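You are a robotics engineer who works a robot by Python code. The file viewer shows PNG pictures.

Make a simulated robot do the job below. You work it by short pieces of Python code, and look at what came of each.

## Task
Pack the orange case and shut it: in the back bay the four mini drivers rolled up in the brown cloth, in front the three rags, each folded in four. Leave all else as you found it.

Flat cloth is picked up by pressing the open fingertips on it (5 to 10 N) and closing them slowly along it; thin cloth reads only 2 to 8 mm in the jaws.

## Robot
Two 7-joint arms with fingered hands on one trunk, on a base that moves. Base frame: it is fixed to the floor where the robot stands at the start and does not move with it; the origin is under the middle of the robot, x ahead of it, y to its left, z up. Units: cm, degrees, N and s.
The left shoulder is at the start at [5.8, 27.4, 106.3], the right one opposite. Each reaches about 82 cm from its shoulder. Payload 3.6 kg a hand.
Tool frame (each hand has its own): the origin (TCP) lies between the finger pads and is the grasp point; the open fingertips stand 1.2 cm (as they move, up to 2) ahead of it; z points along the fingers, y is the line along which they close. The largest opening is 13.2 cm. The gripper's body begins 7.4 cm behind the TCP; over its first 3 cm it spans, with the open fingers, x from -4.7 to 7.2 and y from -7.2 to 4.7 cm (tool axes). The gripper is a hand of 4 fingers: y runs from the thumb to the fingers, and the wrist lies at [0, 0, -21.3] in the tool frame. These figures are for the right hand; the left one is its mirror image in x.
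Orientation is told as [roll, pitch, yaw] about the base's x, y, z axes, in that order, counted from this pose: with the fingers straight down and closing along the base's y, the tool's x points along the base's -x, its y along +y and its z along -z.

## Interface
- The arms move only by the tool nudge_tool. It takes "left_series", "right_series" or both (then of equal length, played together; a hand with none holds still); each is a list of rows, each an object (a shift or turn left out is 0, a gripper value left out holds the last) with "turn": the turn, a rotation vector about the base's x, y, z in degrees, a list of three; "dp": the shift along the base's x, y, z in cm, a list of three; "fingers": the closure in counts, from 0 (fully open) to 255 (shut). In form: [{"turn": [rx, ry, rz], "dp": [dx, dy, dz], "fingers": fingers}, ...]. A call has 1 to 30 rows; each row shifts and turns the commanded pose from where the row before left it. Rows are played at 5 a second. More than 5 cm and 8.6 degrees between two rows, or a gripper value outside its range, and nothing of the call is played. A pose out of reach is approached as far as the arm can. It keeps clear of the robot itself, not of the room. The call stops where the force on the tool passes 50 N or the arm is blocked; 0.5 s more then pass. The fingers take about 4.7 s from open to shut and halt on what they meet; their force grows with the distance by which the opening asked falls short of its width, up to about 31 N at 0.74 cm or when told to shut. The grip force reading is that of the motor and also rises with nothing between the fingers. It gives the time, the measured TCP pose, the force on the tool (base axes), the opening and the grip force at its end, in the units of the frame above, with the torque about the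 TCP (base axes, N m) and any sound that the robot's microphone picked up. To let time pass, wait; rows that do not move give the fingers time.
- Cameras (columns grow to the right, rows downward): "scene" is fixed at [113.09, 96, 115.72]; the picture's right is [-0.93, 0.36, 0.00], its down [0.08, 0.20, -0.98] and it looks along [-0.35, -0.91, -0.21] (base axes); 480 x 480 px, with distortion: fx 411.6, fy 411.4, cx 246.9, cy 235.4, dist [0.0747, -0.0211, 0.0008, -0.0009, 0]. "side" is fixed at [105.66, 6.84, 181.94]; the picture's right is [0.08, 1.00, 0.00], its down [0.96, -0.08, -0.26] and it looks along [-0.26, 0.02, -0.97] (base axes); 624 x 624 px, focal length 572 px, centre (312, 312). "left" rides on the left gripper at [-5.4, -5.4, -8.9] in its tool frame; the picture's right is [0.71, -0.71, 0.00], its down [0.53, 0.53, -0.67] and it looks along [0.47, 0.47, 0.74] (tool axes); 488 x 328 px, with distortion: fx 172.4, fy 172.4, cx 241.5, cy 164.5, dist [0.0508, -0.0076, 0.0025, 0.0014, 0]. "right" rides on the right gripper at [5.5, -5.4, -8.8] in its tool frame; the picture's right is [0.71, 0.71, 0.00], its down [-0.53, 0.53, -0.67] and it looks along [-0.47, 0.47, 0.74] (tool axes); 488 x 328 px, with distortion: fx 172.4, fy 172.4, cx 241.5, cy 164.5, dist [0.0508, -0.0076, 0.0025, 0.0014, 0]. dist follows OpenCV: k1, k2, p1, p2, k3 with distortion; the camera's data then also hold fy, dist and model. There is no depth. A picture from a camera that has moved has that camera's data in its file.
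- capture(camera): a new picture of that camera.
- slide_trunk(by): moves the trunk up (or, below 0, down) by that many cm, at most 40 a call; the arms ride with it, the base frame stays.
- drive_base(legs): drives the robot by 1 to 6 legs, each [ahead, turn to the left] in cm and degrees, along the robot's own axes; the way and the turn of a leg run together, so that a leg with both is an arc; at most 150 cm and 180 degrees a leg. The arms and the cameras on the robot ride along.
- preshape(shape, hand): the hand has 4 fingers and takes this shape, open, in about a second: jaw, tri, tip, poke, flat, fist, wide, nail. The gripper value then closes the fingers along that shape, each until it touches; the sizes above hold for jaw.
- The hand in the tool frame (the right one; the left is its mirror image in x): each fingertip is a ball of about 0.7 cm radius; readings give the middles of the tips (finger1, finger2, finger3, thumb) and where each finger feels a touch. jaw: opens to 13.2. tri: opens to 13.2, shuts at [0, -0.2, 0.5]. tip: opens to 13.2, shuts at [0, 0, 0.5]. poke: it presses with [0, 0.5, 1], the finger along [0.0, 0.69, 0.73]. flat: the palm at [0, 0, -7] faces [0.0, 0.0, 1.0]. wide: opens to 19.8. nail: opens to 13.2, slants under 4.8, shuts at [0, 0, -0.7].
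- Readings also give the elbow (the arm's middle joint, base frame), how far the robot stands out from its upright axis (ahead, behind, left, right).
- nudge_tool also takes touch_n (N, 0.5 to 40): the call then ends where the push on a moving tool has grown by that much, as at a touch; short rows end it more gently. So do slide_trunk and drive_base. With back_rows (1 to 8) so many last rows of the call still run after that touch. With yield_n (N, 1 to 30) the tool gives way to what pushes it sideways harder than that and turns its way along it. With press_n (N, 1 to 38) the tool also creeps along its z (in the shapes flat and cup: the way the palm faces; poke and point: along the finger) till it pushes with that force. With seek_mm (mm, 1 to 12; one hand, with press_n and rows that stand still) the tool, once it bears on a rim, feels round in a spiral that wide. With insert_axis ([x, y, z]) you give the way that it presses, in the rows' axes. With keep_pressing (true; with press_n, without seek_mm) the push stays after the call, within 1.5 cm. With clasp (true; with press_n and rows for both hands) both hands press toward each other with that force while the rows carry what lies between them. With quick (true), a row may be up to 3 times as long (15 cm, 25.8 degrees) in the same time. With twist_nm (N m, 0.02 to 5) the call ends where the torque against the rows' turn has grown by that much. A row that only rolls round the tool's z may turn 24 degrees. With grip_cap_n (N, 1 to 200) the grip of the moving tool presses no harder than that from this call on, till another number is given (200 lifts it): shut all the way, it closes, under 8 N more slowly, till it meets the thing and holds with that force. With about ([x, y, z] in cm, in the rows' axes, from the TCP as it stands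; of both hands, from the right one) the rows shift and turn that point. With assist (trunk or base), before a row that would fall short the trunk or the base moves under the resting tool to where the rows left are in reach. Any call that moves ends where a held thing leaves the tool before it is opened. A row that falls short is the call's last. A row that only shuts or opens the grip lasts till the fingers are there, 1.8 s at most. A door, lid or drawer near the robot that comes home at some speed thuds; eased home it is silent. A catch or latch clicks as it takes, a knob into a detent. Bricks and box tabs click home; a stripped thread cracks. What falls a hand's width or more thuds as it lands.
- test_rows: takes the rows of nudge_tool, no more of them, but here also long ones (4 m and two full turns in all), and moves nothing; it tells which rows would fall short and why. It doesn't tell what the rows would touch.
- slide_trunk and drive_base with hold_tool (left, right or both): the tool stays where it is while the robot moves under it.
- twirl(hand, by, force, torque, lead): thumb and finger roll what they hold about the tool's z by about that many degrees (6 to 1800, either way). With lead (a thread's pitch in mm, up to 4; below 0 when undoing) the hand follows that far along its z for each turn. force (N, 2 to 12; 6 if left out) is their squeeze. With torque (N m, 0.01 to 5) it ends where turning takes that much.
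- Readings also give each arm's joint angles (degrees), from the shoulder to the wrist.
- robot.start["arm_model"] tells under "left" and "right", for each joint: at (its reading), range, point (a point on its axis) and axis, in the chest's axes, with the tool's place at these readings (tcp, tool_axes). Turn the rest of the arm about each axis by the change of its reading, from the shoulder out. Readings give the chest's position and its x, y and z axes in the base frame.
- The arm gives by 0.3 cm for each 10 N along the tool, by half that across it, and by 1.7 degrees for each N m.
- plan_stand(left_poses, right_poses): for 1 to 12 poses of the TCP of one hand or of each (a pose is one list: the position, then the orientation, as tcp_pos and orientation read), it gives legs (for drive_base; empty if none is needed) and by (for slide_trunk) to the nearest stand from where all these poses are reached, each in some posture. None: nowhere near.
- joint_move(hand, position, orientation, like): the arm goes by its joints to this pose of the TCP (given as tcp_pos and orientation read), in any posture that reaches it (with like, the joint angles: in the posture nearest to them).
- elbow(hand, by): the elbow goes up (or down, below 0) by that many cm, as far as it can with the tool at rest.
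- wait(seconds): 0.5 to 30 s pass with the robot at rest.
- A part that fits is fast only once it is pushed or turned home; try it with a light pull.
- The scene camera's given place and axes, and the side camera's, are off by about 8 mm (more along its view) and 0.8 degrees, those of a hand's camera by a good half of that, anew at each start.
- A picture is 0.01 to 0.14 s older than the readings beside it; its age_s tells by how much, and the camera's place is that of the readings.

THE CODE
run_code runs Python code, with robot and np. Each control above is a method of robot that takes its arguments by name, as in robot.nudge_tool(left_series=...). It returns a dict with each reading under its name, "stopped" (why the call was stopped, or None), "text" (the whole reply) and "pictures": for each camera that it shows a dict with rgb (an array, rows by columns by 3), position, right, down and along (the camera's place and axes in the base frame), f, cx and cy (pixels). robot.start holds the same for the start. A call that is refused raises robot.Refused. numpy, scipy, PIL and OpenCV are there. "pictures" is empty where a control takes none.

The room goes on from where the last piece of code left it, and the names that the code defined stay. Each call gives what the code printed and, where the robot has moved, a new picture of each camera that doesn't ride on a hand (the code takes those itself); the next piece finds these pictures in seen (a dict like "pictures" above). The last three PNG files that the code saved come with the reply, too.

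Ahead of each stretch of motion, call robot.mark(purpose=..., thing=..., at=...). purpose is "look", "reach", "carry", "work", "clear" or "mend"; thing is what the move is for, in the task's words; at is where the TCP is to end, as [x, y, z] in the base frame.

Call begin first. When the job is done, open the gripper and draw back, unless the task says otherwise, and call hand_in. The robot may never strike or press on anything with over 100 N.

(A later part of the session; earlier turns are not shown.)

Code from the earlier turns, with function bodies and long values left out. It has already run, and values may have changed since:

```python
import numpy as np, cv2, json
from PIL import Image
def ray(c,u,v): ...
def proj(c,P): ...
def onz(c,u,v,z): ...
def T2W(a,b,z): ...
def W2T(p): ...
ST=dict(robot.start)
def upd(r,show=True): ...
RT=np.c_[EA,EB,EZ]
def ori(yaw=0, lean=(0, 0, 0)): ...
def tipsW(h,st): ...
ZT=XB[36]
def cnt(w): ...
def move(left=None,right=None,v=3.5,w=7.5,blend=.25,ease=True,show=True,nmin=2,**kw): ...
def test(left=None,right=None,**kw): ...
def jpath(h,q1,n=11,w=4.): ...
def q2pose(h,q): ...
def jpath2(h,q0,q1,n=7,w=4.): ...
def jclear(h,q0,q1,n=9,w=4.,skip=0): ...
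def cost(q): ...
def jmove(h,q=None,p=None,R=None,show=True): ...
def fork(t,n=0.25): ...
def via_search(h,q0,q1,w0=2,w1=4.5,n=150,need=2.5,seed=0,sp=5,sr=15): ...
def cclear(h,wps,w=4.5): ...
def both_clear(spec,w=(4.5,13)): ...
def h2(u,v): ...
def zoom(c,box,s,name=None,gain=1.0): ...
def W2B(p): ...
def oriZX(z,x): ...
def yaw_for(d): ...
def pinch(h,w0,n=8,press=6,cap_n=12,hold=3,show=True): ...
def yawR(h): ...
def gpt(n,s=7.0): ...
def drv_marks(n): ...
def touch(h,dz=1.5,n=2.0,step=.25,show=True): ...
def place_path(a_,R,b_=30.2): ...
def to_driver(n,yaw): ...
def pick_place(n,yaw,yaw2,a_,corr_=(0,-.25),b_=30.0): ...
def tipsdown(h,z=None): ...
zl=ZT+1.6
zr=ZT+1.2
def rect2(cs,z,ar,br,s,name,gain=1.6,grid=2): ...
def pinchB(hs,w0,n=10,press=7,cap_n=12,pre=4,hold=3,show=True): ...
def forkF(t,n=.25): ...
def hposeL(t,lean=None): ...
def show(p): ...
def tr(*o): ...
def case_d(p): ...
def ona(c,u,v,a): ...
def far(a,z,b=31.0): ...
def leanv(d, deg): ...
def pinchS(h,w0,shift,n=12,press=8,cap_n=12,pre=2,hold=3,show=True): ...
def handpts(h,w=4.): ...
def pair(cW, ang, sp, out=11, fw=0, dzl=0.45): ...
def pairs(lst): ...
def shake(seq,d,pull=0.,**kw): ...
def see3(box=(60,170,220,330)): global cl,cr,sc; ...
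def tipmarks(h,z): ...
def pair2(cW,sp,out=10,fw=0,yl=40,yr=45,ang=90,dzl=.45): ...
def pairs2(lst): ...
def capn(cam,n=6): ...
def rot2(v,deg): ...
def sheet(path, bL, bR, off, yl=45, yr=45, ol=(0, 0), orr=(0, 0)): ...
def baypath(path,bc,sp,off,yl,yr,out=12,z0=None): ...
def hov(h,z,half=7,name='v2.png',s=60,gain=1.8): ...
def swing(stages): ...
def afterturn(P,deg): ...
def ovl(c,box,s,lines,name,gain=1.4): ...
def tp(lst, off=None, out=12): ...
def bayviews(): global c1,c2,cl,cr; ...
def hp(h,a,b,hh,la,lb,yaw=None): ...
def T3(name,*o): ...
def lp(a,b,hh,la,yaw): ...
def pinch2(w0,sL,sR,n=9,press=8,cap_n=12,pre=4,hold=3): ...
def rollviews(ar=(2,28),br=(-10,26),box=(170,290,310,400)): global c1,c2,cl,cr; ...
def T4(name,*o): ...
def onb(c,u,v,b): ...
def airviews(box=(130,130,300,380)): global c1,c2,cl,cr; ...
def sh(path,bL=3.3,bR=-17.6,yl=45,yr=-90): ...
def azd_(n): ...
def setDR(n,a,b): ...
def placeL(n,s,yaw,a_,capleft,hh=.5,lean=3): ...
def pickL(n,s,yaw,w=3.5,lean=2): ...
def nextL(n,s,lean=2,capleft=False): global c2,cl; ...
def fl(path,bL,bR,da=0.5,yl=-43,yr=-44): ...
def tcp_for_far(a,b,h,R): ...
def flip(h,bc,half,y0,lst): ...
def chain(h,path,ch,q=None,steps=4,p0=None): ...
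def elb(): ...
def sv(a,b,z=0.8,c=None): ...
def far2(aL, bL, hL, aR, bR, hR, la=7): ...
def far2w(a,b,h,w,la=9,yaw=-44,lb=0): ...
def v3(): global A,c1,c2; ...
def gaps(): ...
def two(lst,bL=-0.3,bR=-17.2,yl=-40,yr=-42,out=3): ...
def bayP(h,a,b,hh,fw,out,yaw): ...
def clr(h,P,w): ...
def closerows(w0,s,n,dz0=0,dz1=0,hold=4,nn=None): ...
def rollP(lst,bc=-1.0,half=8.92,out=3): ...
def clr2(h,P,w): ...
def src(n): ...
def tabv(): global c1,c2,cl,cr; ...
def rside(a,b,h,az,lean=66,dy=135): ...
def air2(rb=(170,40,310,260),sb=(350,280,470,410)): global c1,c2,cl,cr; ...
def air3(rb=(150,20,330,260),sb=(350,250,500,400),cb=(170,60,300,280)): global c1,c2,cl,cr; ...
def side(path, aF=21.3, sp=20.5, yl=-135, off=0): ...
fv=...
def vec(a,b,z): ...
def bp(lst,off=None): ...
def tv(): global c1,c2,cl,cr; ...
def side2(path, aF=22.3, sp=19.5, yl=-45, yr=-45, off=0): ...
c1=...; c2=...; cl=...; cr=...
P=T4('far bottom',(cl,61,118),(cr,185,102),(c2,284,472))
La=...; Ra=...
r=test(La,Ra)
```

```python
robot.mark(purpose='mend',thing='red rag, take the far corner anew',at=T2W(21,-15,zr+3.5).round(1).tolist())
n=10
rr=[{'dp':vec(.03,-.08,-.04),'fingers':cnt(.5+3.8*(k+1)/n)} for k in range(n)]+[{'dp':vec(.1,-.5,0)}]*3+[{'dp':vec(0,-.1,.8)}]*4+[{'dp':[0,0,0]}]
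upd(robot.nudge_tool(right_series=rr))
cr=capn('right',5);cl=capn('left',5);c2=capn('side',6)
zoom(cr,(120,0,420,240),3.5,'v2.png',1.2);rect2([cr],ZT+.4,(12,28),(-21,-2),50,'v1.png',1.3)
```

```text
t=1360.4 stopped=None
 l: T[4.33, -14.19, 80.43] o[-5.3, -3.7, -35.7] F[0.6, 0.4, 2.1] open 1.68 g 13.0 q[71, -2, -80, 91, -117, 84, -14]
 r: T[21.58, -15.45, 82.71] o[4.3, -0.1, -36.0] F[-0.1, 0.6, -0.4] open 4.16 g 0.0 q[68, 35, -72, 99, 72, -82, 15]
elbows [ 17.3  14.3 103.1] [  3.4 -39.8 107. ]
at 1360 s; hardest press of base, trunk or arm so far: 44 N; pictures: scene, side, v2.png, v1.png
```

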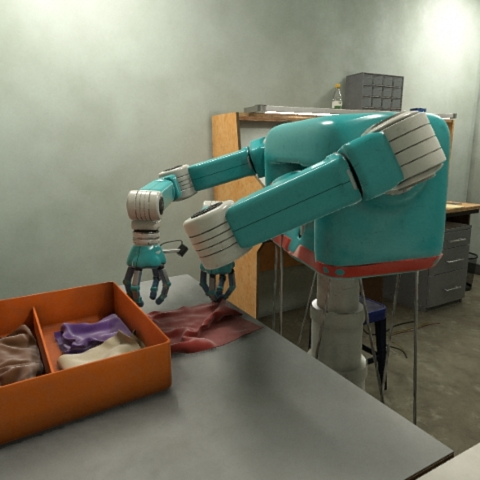

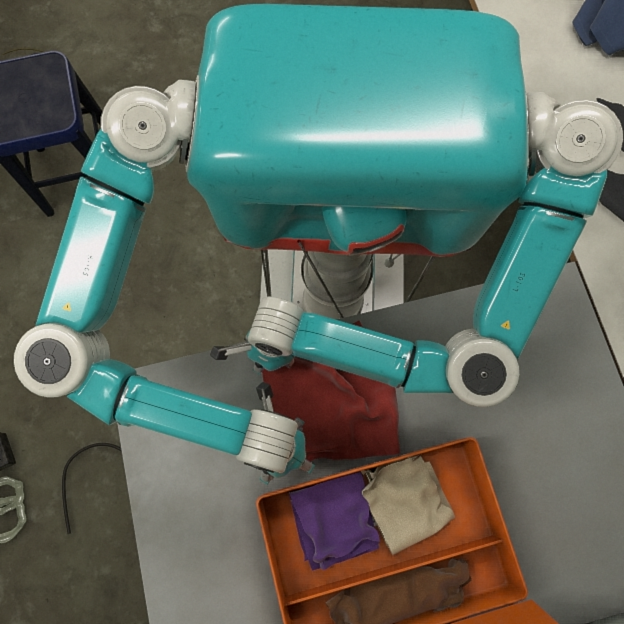

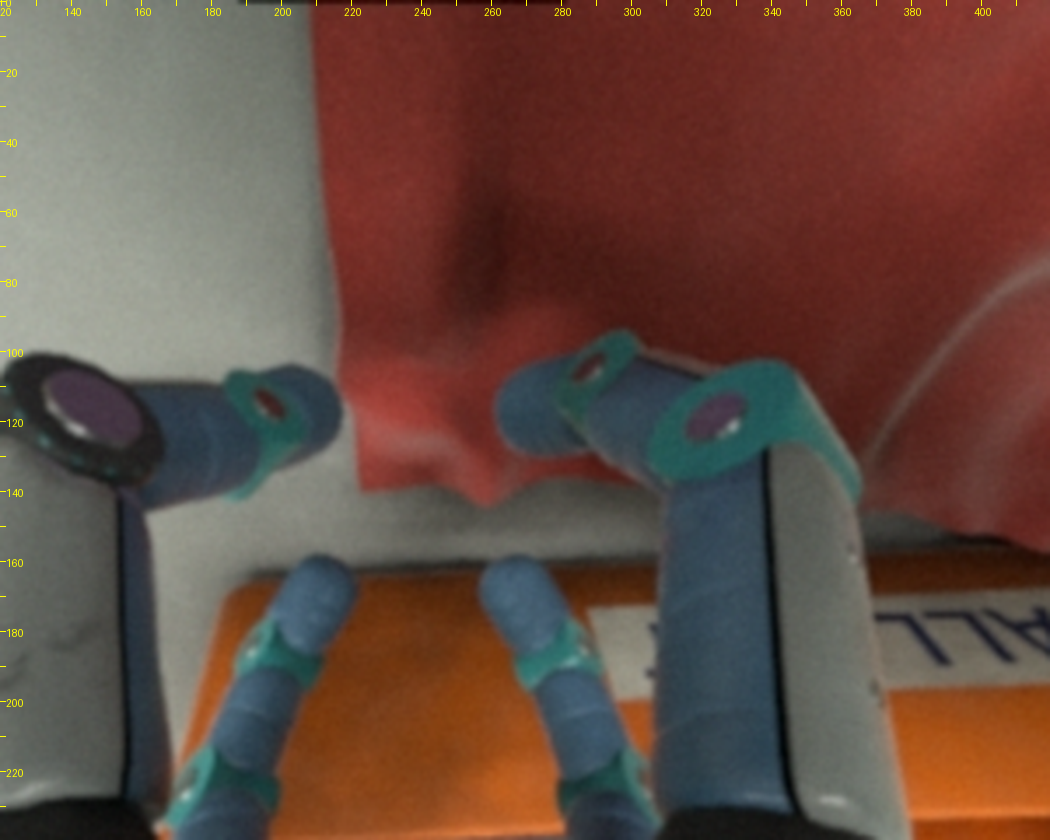

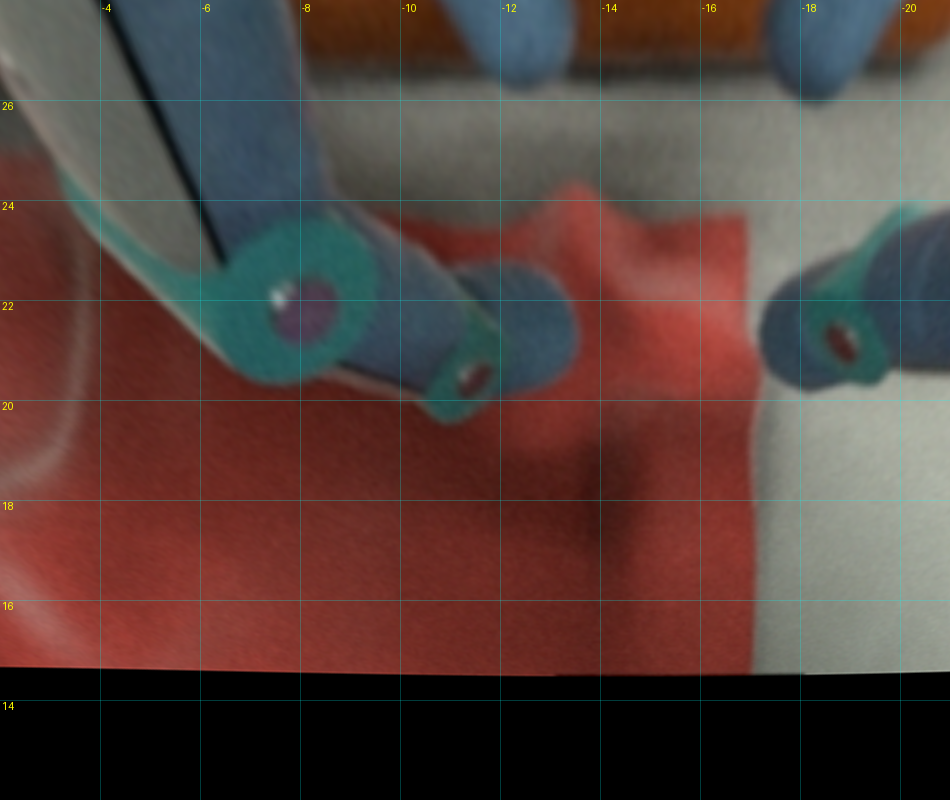

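```python
Rr=ori(-45,leanv((-1,0),1))
robot.mark(purpose='reach',thing='red rag, pinch far corner',at=T2W(21.6,-15.5,zr).round(1).tolist())
move(right=[(T2W(21.6,-15.5,zr+1.2),Rr,3.85)],v=1.2,show=False)
touch('right',2.0,2.0)
pinchS('right',3.85,(0,0),n=12,cap_n=13,press=8,pre=4);gaps()
La,Ra=side2([(-14,2.5,60,(2,7),(-2,-6)),(-11,9,90,(5,12),(-2,-14))],aF=21.5,sp=17.1)
r=test(La,Ra)
if 'every row' in r['text']:
    robot.mark(purpose='work',thing='red rag, spread between both hands',at=La[-1][0].round(1).tolist())
    move(La,Ra,v=1.5,w=4);gaps();tv()
```

```text
t=1363.5 stopped=stopped in row 7 (right hand): the force on the tool changed by as much as was asked; the commanded pose now lies on the row's line, as far along as the tool got
 l: T[4.3, -14.2, 80.45] o[-5.3, -3.8, -35.7] F[0.7, 0.5, 2.1] open 1.68 g 12.9 q[71, -2, -80, 91, -117, 84, -14]
 r: T[21.62, -15.46, 79.01] o[0.7, -0.8, -35.9] F[0.2, 0.3, 1.9] open 3.75 g 0.0 q[66, 31, -75, 93, 70, -82, 14]
  stopped in row 7 (right hand): the force on the tool changed by as much as was asked; the commanded pose now lies on the row's line, as far along as the tool got
elbows [ 17.3  14.3 103.1] [  3.9 -38.2 105.3]
t=1368.6 stopped=None
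 l: T[4.31, -14.18, 80.46] o[-5.3, -3.8, -35.7] F[1.8, 0.4, 1.9] open 1.68 g 13.2 q[71, -2, -80, 91, -117, 84, -14]
 r: T[21.62, -15.4, 78.63] o[0.8, -0.8, -35.9] F[-1.7, 1.1, 7.6] open 2.02 g 13.3 q[66, 31, -75, 92, 69, -81, 13]
  left_mean force: [1.36, 0.45, 2.01]
  right_mean force: [-1.28, 0.59, 7.18]
elbows [ 17.3  14.3 103.1] [  3.9 -38.1 105.1]
left opposite tips 1.68 1.94 open 1.68
right opposite tips 1.93 1.93 open 2.02
5 rows: every row is in reach
left fingertips at the last pose, as now bent (base frame): [[85.8, 3.8, 88.4], [85.6, 4.9, 88.1], [84.4, 4.8, 88.2], [84.5, 3.4, 88.4]]
right fingertips at the last pose, as now bent (base frame): [[101.1, 7.6, 87.7], [102.5, 7.6, 87.7], [102.7, 6.4, 87.4], [101.4, 6.1, 87.3]]
t=1370.9 stopped=None
 l: T[4.44, -10.99, 88.5] o[-12.3, -5.1, -35.4] F[0.7, 0.5, 1.6] open 1.68 g 12.7 q[73, 8, -71, 108, -111, 87, -9]
 r: T[21.48, -11.11, 87.72] o[10.9, 8.5, -34.9] F[-0.1, 0.6, 0.0] open 1.91 g 13.1 q[68, 34, -64, 100, 80, -81, 14]
elbows [ 20.7  18.3 105.4] [  3.8 -39.6 107.4]
left opposite tips 1.68 1.94 open 1.68
right opposite tips 1.8 1.84 open 1.91
at 1371 s; hardest press of base, trunk or arm so far: 44 N; pictures: scene, side, v1.png, v3.png, v2.png
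```

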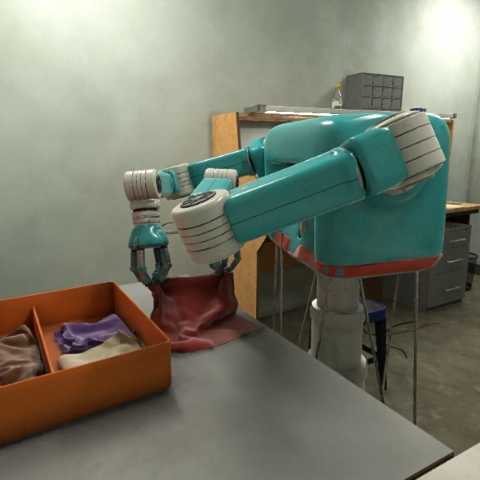

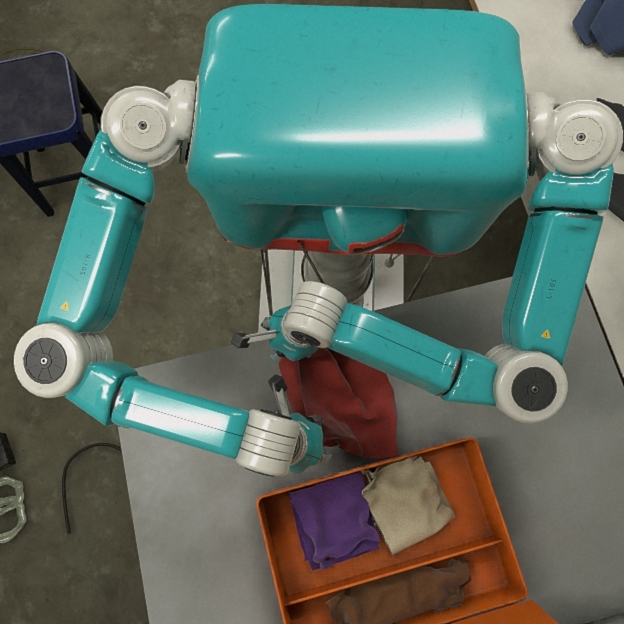

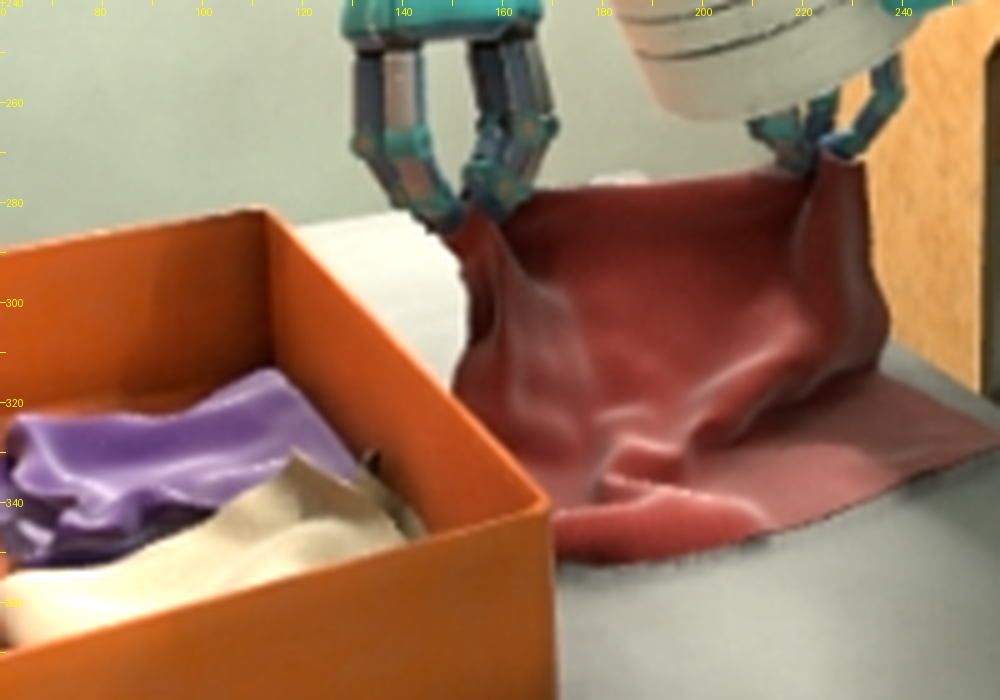

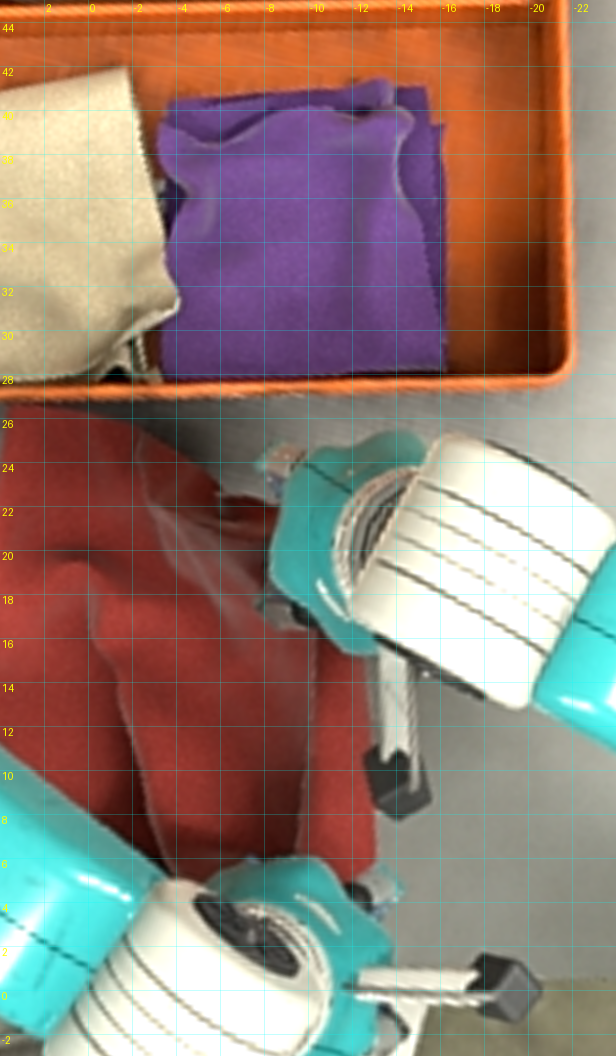

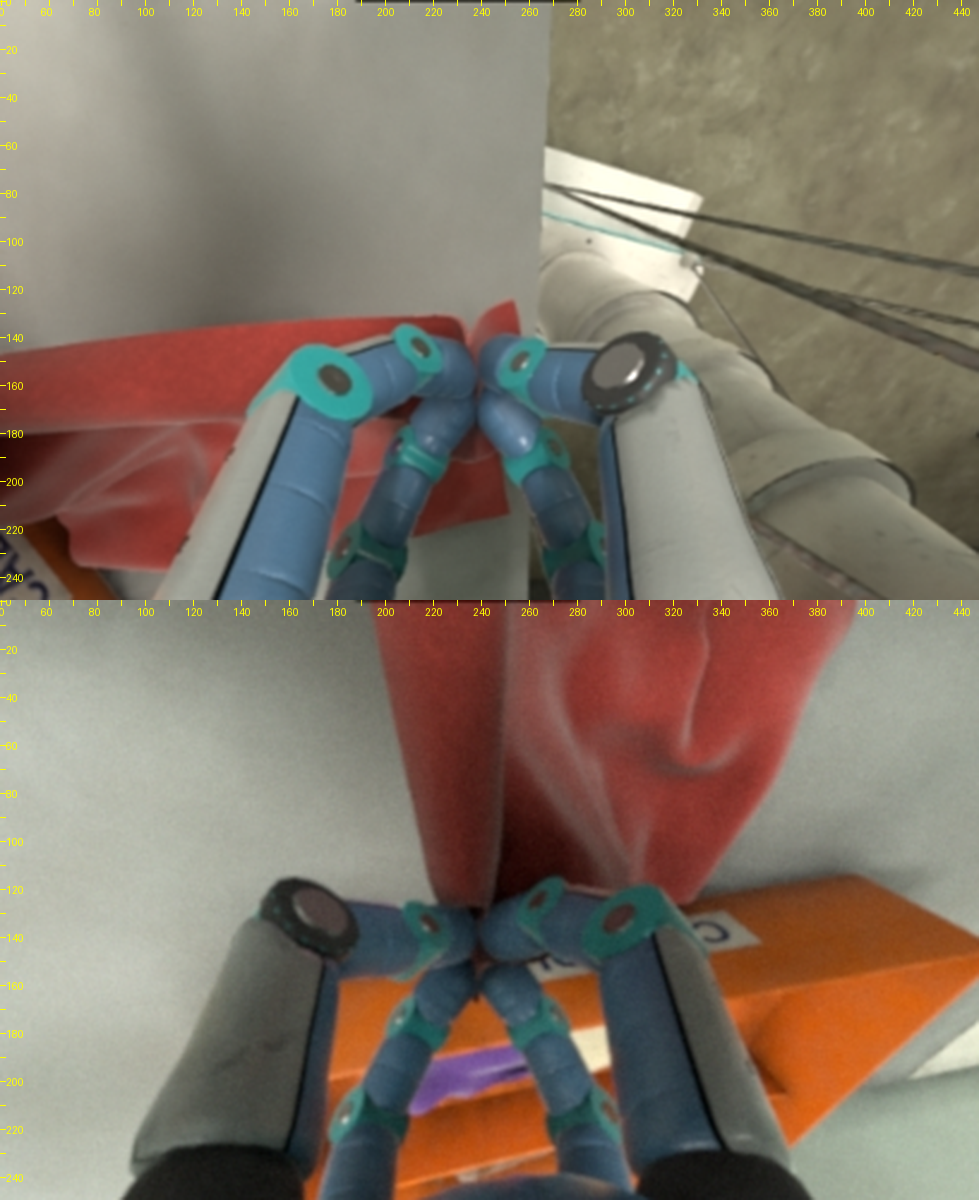

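```python
La,Ra=side2([(-10,18,90,(8,17),(-2,-18)),(-14,25,90,(10,20),(-2,-20))],aF=21.4,sp=17.4)
r=test(La,Ra)
if 'every row' in r['text']:
    move(La,Ra,v=1.8,w=5);gaps()
    def hv():
        global c1,c2,cl,cr
        c1=capn('scene',8);c2=capn('side',8);cr=capn('right',5);cl=capn('left',5)
        zoom(c1,(110,170,280,350),6,'v1.png',1.8);zoom(c2,(190,290,370,490),5,'v3.png',1.7)
        A=zoom(cl,(40,0,448,250),2.4,None,1.4);B=zoom(cr,(40,0,448,250),2.4,None,1.4);M=Image.new('RGB',(A.width,A.height*2));M.paste(A,(0,0));M.paste(B,(0,A.height));M.save('v2.png')
    hv()
```

```text
7 rows: every row is in reach
left fingertips at the last pose, as now bent (base frame): [[85.8, 0.7, 104.3], [85.6, 1.8, 104.0], [84.4, 1.7, 104.2], [84.5, 0.3, 104.6]]
right fingertips at the last pose, as now bent (base frame): [[101.6, 4.7, 104.1], [102.9, 4.7, 104.1], [103.1, 3.6, 103.7], [101.8, 3.4, 103.6]]
t=1373.8 stopped=None
 l: T[4.0, -14.05, 104.38] o[-21.1, -6.6, -34.5] F[1.1, 0.5, 1.6] open 1.68 g 12.9 q[86, 8, -52, 106, -97, 92, -8]
 r: T[21.44, -14.03, 104.07] o[15.7, 12.3, -34.2] F[-0.7, 0.5, -0.3] open 1.91 g 13.2 q[78, 44, -50, 102, 99, -91, 14]
elbows [ 21.5  15.7 112.8] [  3.2 -42.4 115.1]
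left opposite tips 1.68 1.94 open 1.68
right opposite tips 1.8 1.84 open 1.91
at 1375 s; hardest press of base, trunk or arm so far: 44 N; pictures: scene, side, v1.png, v3.png, v2.png
```

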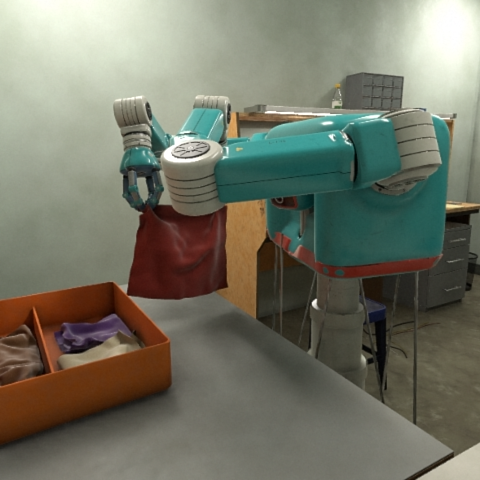

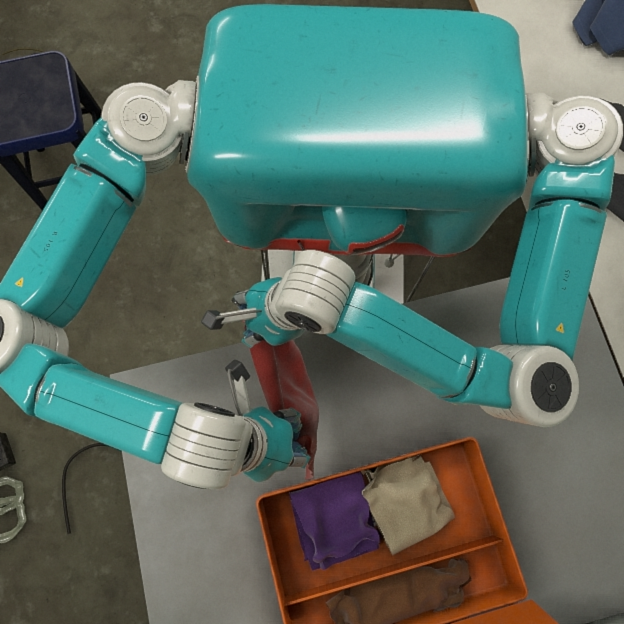

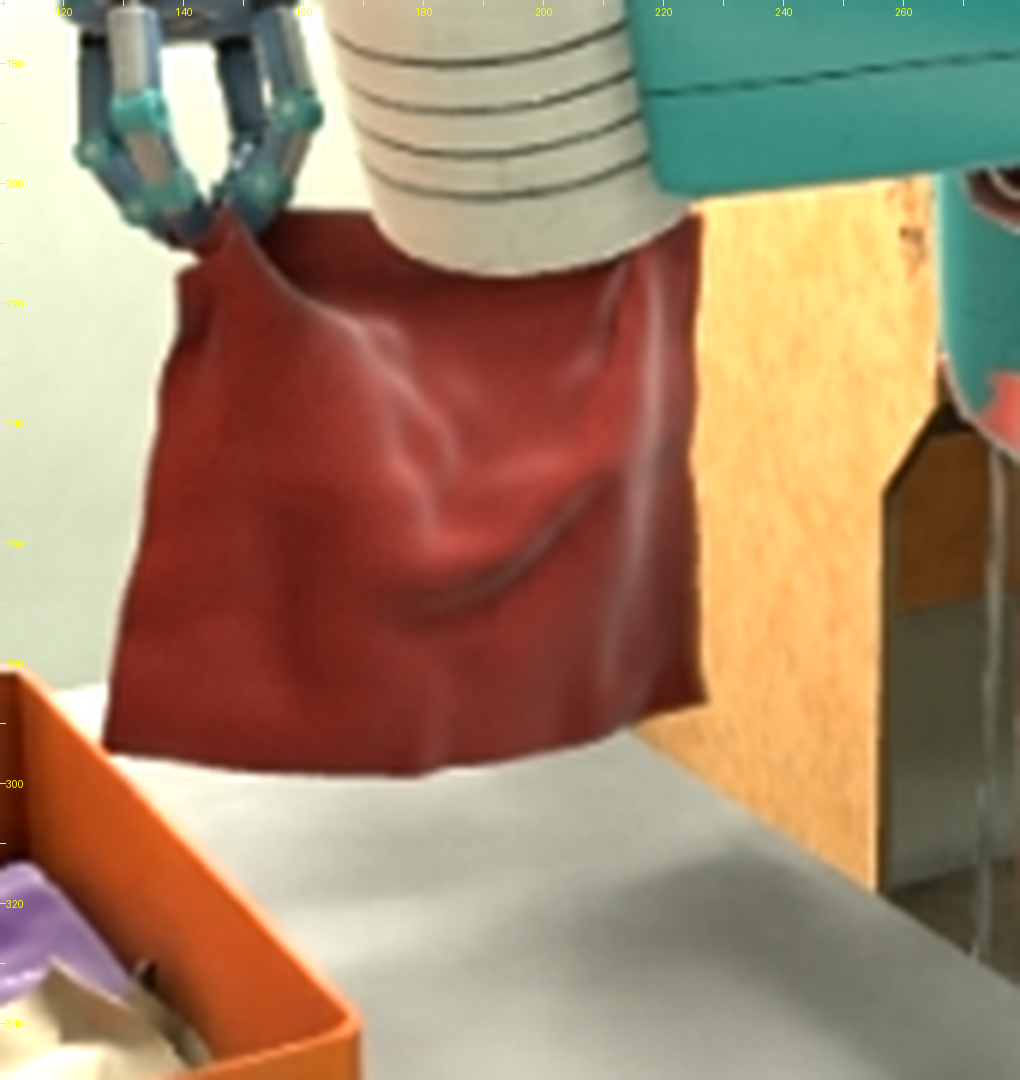

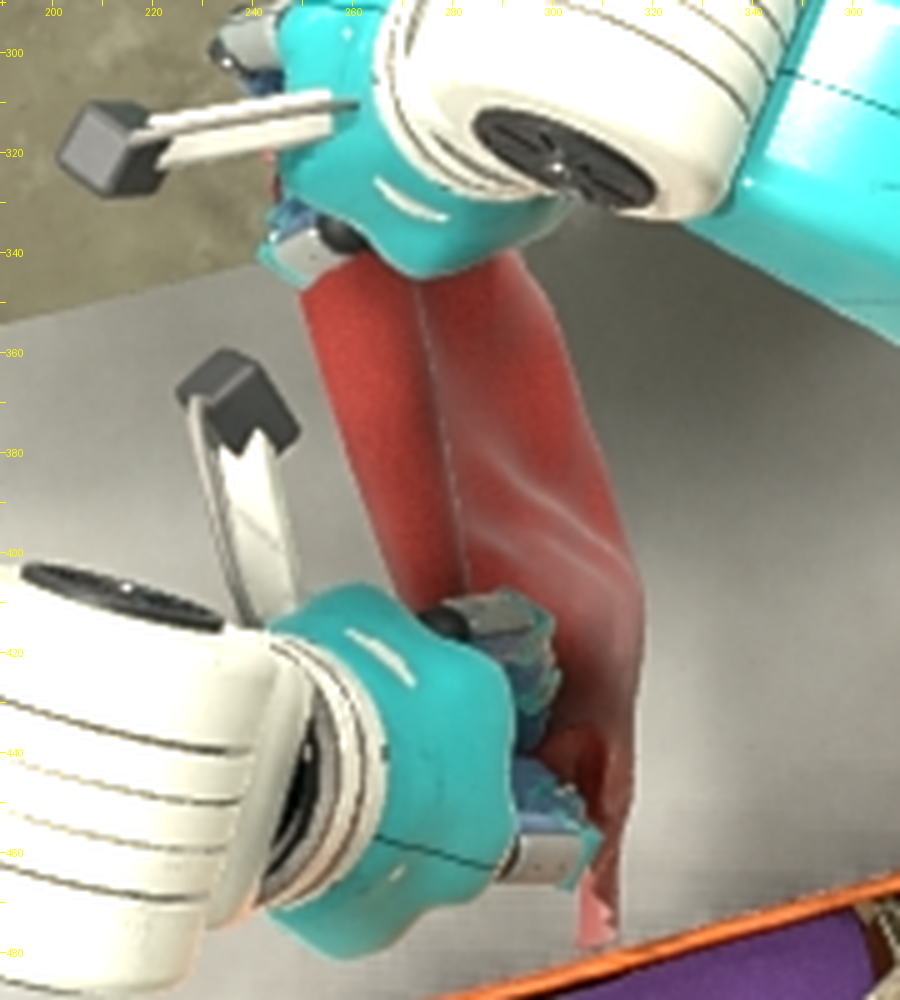

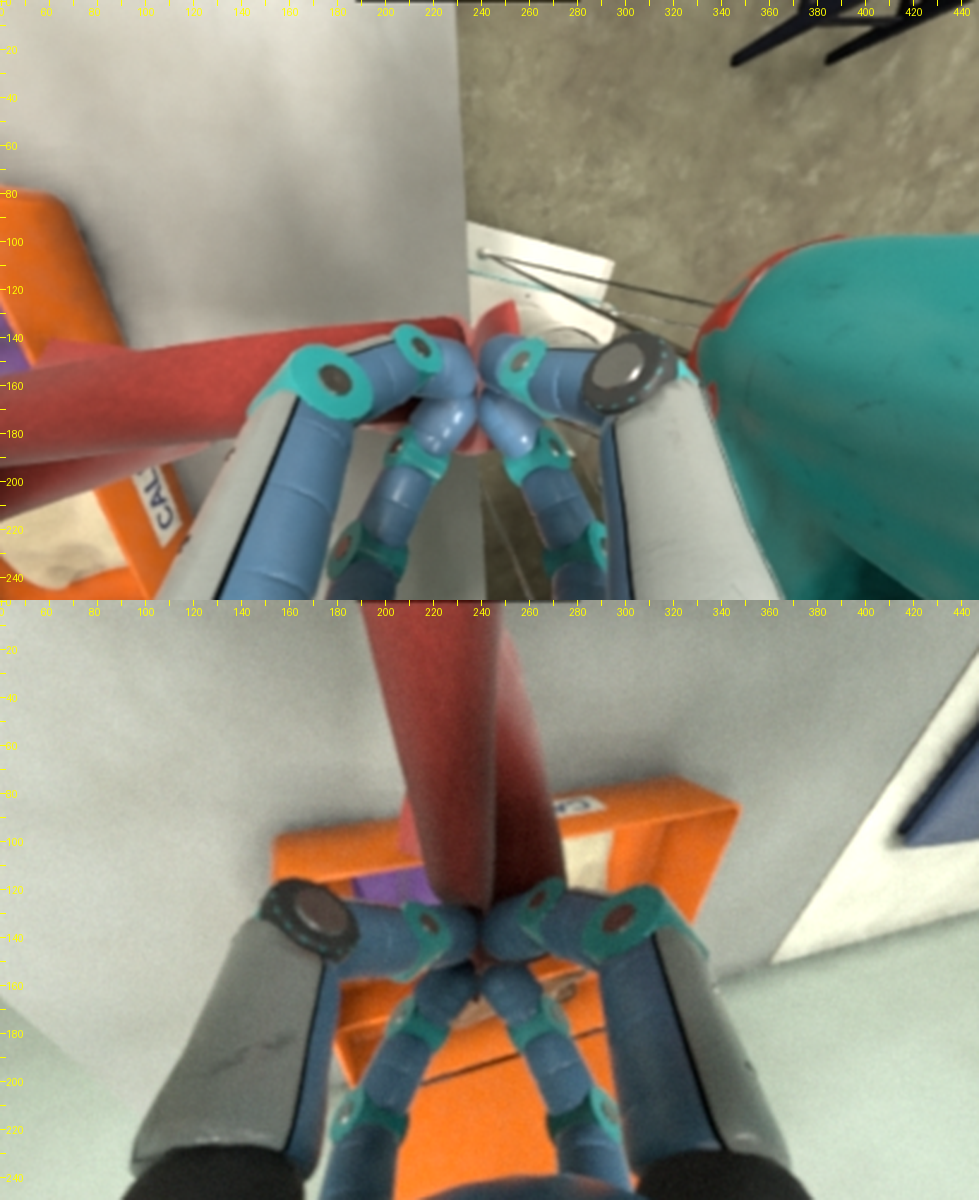

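```python
T4('far bottom',(c1,127,294.5),(c2,306,478),(cl,57,142))
for b in (-11,-13,-15):
  for uv in [(227,286.5),(178,298.5),(227,205),(139,215)]:
    o,d=ray(c1,*uv);oT=W2T(o);dT=RT.T@d;print(uv,(oT+dT*(b-oT[1])/dT[1]-[0,0,ZT]).round(1),end=' | ')
  print()
for h in('left','right'):
    t=tipsW(h,ST);print(h,(W2T(t.mean(0))-[0,0,ZT]).round(1))
```

```text
far bottom [ 26.7 -12.5   7.8] [0.45, 0.33, 0.59]
(227, 286.5) [  2.9 -11.    5.5] | (178, 298.5) [ 15.5 -11.    4.8] | (227, 205) [  2.7 -11.   25.5] | (139, 215) [ 23.4 -11.   24.8] | 
(227, 286.5) [  1.9 -13.    4.7] | (178, 298.5) [ 14.8 -13.    4.1] | (227, 205) [  1.6 -13.   25.2] | (139, 215) [ 22.8 -13.   24.5] | 
(227, 286.5) [  0.9 -15.    4. ] | (178, 298.5) [ 14.1 -15.    3.3] | (227, 205) [  0.6 -15.   24.9] | (139, 215) [ 22.3 -15.   24.2] | 
left [  3.9 -14.2  26.3]
right [ 21.4 -13.9  26. ]
at 1375 s; hardest press of base, trunk or arm so far: 44 N; pictures: none, as the robot has not moved
```

```python
PP=[(-17.5,21.3,90,(9,22),(-2,-20)),(-16.5,18.8,90,(9,22),(-2,-20)),(-11.8,18.0,82,(9,21),(-2,-20)),(-7,15.0,72,(10,20),(-2,-20)),(-.6,9.7,65,(11,18),(-3,-20)),(-2.2,6.9,95,(9,15),(-5,-18))]
La,Ra=side2(PP,aF=22.0,sp=17.2,off=1.05)
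print([round(np.linalg.norm(l[0]-r[0]),1) for l,r in zip(La,Ra)])
both_clear({'left':La,'right':Ra},(1.7,1.9));r=test(La,Ra)
if 'every row' in r['text']:
    robot.mark(purpose='work',thing='red rag, first fold',at=La[-1][0].round(1).tolist())
    move(La,Ra,v=1.4,w=5);gaps();fv();rect2([c2],ZT+.3,(-3,28),(-20,4),32,'v3.png',1.6)
```

```text
[np.float64(17.4), np.float64(17.4), np.float64(17.4), np.float64(17.4), np.float64(17.4), np.float64(17.4)]
min hands, caseL, caseR, tableL, tableR [ 2.1 18.6  2.2  7.9  5.4]
11 rows: every row is in reach
left fingertips at the last pose, as now bent (base frame): [[84.7, 12.5, 87.3], [84.5, 13.6, 87.0], [83.4, 13.5, 87.2], [83.5, 12.1, 87.5]]
right fingertips at the last pose, as now bent (base frame): [[100.2, 16.5, 84.9], [101.5, 16.6, 84.9], [101.8, 15.5, 84.6], [100.5, 15.2, 84.4]]
t=1380.3 stopped=None
 l: T[4.81, -2.2, 87.38] o[-17.1, -4.4, -35.2] F[1.1, 0.4, 1.7] open 1.68 g 13.2 q[62, 23, -69, 127, -114, 87, -10]
 r: T[21.92, -2.05, 84.86] o[16.7, 9.3, -34.9] F[-0.5, 0.5, 0.1] open 1.91 g 12.9 q[67, 22, -68, 95, 71, -75, 21]
elbows [ 21.9  28.1 101.8] [  5.7 -33.9 104.5]
left opposite tips 1.68 1.94 open 1.68
right opposite tips 1.8 1.84 open 1.91
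at 1380 s; hardest press of base, trunk or arm so far: 44 N; pictures: scene, side, v1.png, v2.png, v3.png
```

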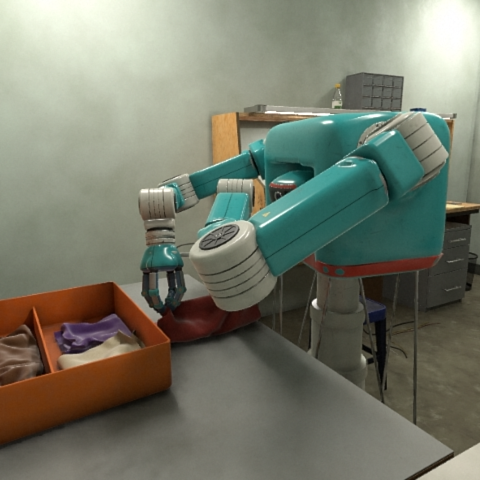

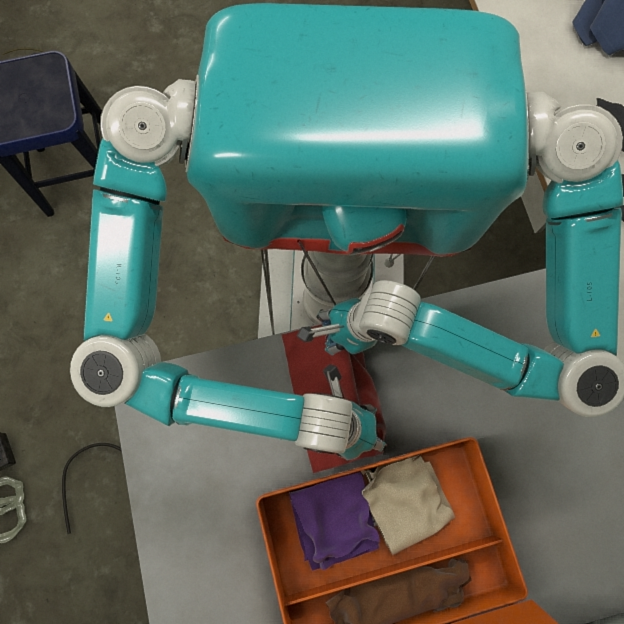

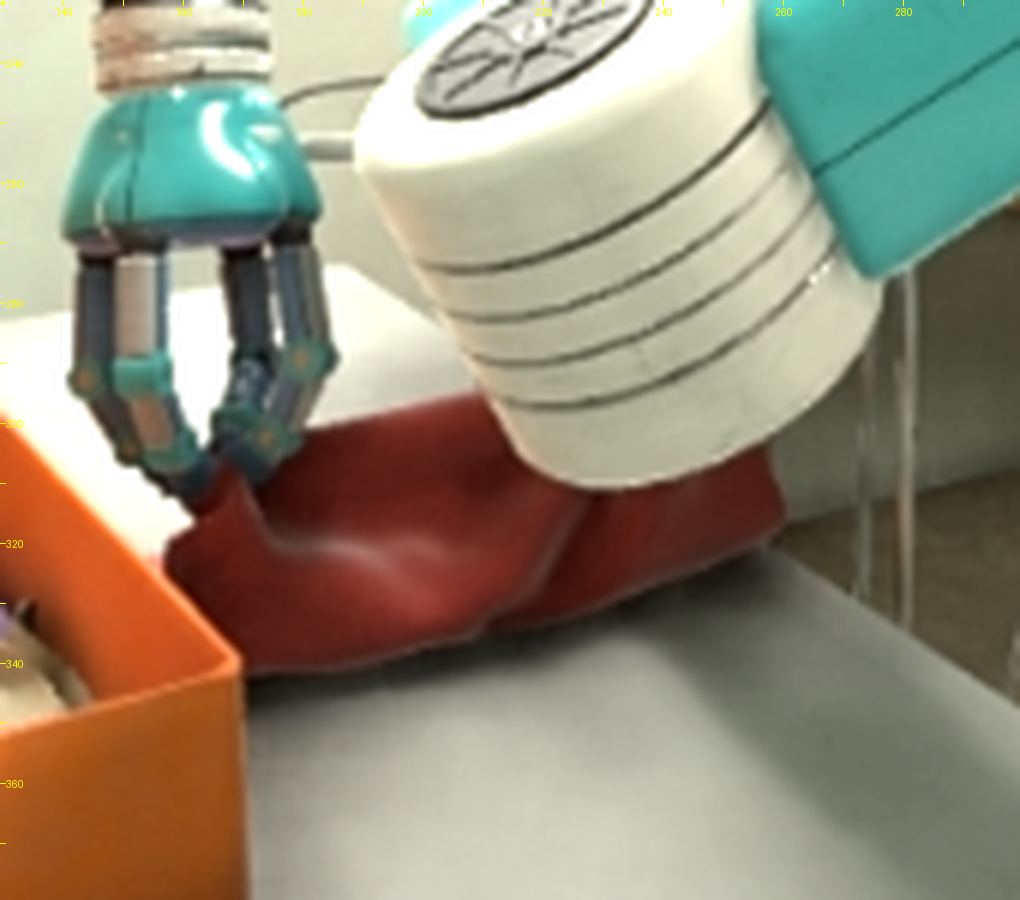

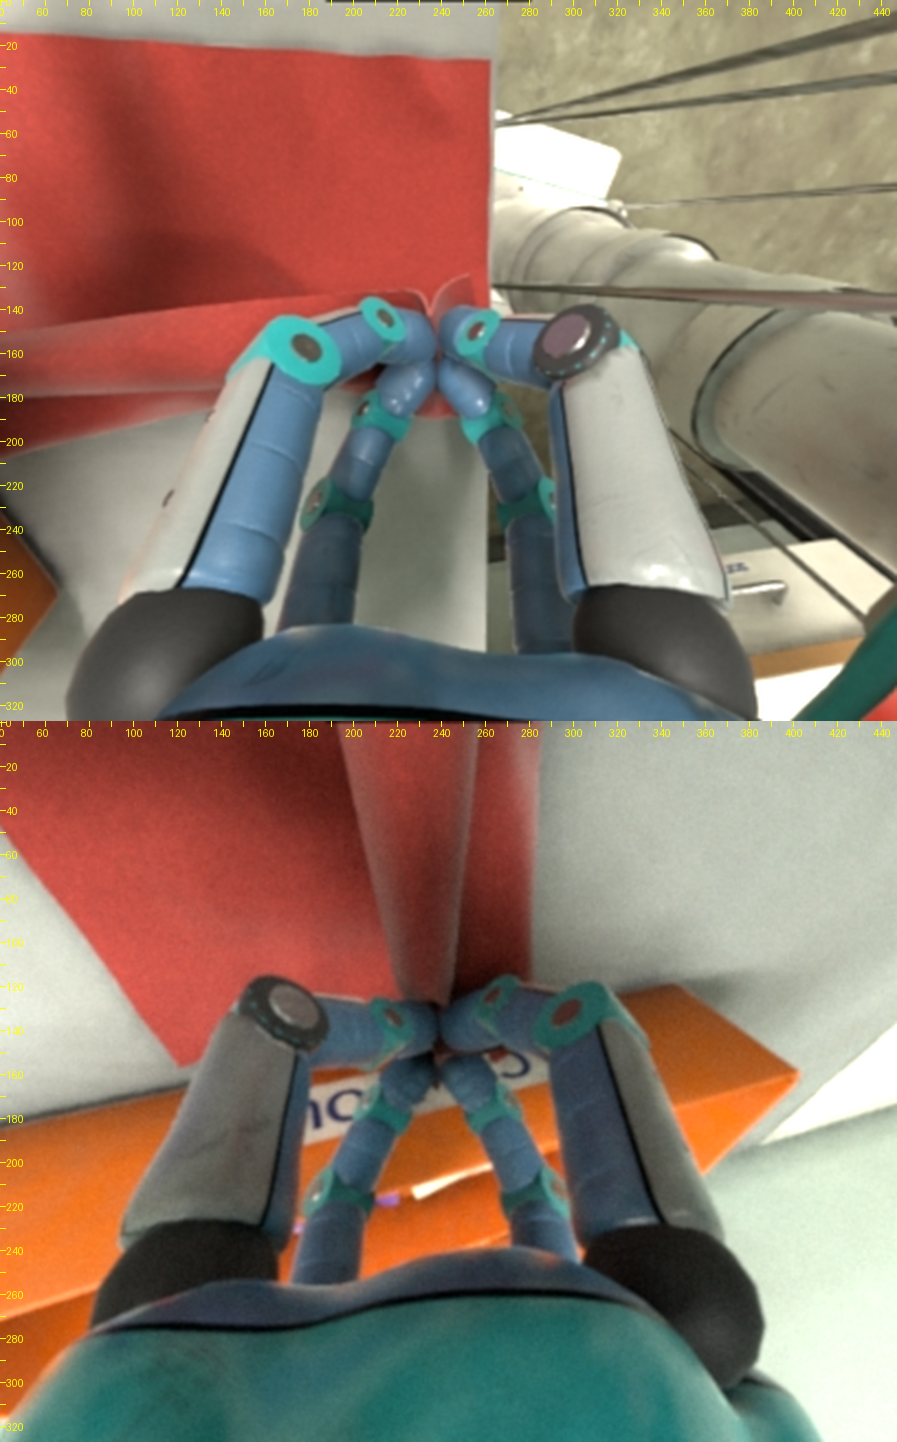

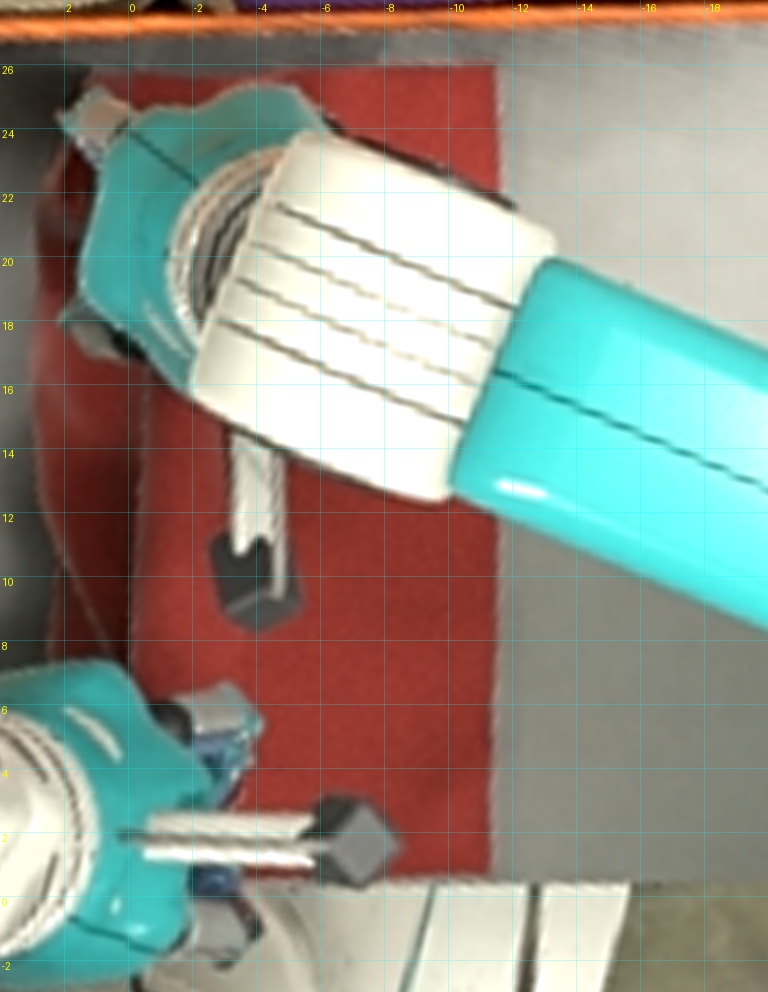

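```python
bR=W2T(onz(cr,121,157,ZT+.2));bL=W2T(onz(cl,262,26,ZT+.2));print(bR.round(1),bL.round(1))
PP=[(-4.6,5.6,120,(6,12),(-8,-14)),(-6.6,3.4,150,(3,8),(-9,-8)),(-7.4,1.8,170,(1,5),(-9,-4)),(-7.5,.8,180,(0,3),(-9,-2))]
La,Ra=side2(PP,aF=22.1,sp=17.2,off=.8)
La[-1]=(T2W(4.9,bL[1]+3.1,zl+.8),La[-1][1]);Ra[-1]=(T2W(22.1,bR[1]+4.7,zr+.9),Ra[-1][1])
print([round(np.linalg.norm(l[0]-r[0]),1) for l,r in zip(La,Ra)],W2T(La[-1][0]).round(1),W2T(Ra[-1][0]).round(1))
both_clear({'left':La,'right':Ra},(1.7,1.9));r=test(La,Ra)
if 'every row' in r['text'] and abs(bR[1]+11.5)<1 and abs(bL[1]+11.5)<1:
    robot.mark(purpose='work',thing='red rag, first fold',at=La[-1][0].round(1).tolist())
    move(La,Ra,v=1.1,w=5);gaps();fv();rect2([c2],ZT+.3,(-3,28),(-18,6),32,'v3.png',1.6)
```

```text
[ 25.7 -11.6  78.1] [  1.  -11.2  78.1]
[np.float64(17.3), np.float64(17.3), np.float64(17.3), np.float64(17.2)] [ 4.9 -8.1 80.3] [22.1 -6.9 80. ]
min hands, caseL, caseR, tableL, tableR [ 0.7 18.1  2.2  1.1  0.7]
5 rows: every row is in reach
left fingertips at the last pose, as now bent (base frame): [[85.8, 6.7, 80.1], [85.6, 7.8, 80.1], [84.4, 7.7, 80.1], [84.5, 6.3, 80.1]]
right fingertips at the last pose, as now bent (base frame): [[101.2, 11.8, 79.7], [102.5, 11.9, 79.9], [102.7, 10.7, 79.9], [101.4, 10.4, 79.7]]
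t=1382.8 stopped=None
 l: T[4.93, -8.16, 80.3] o[-2.2, -2.1, -36.2] F[1.1, 0.5, 1.9] open 1.68 g 13.3 q[67, 6, -80, 103, -118, 90, -11]
 r: T[22.14, -6.91, 79.95] o[7.8, -5.0, -36.2] F[-0.3, 0.6, 0.0] open 1.77 g 12.9 q[69, 22, -77, 94, 62, -80, 26]
elbows [ 19.   18.2 101.7] [  6.2 -33.4 104.9]
left opposite tips 1.68 1.94 open 1.68
right opposite tips 1.92 1.84 open 1.77
at 1383 s; hardest press of base, trunk or arm so far: 44 N; pictures: scene, side, v1.png, v2.png, v3.png
```

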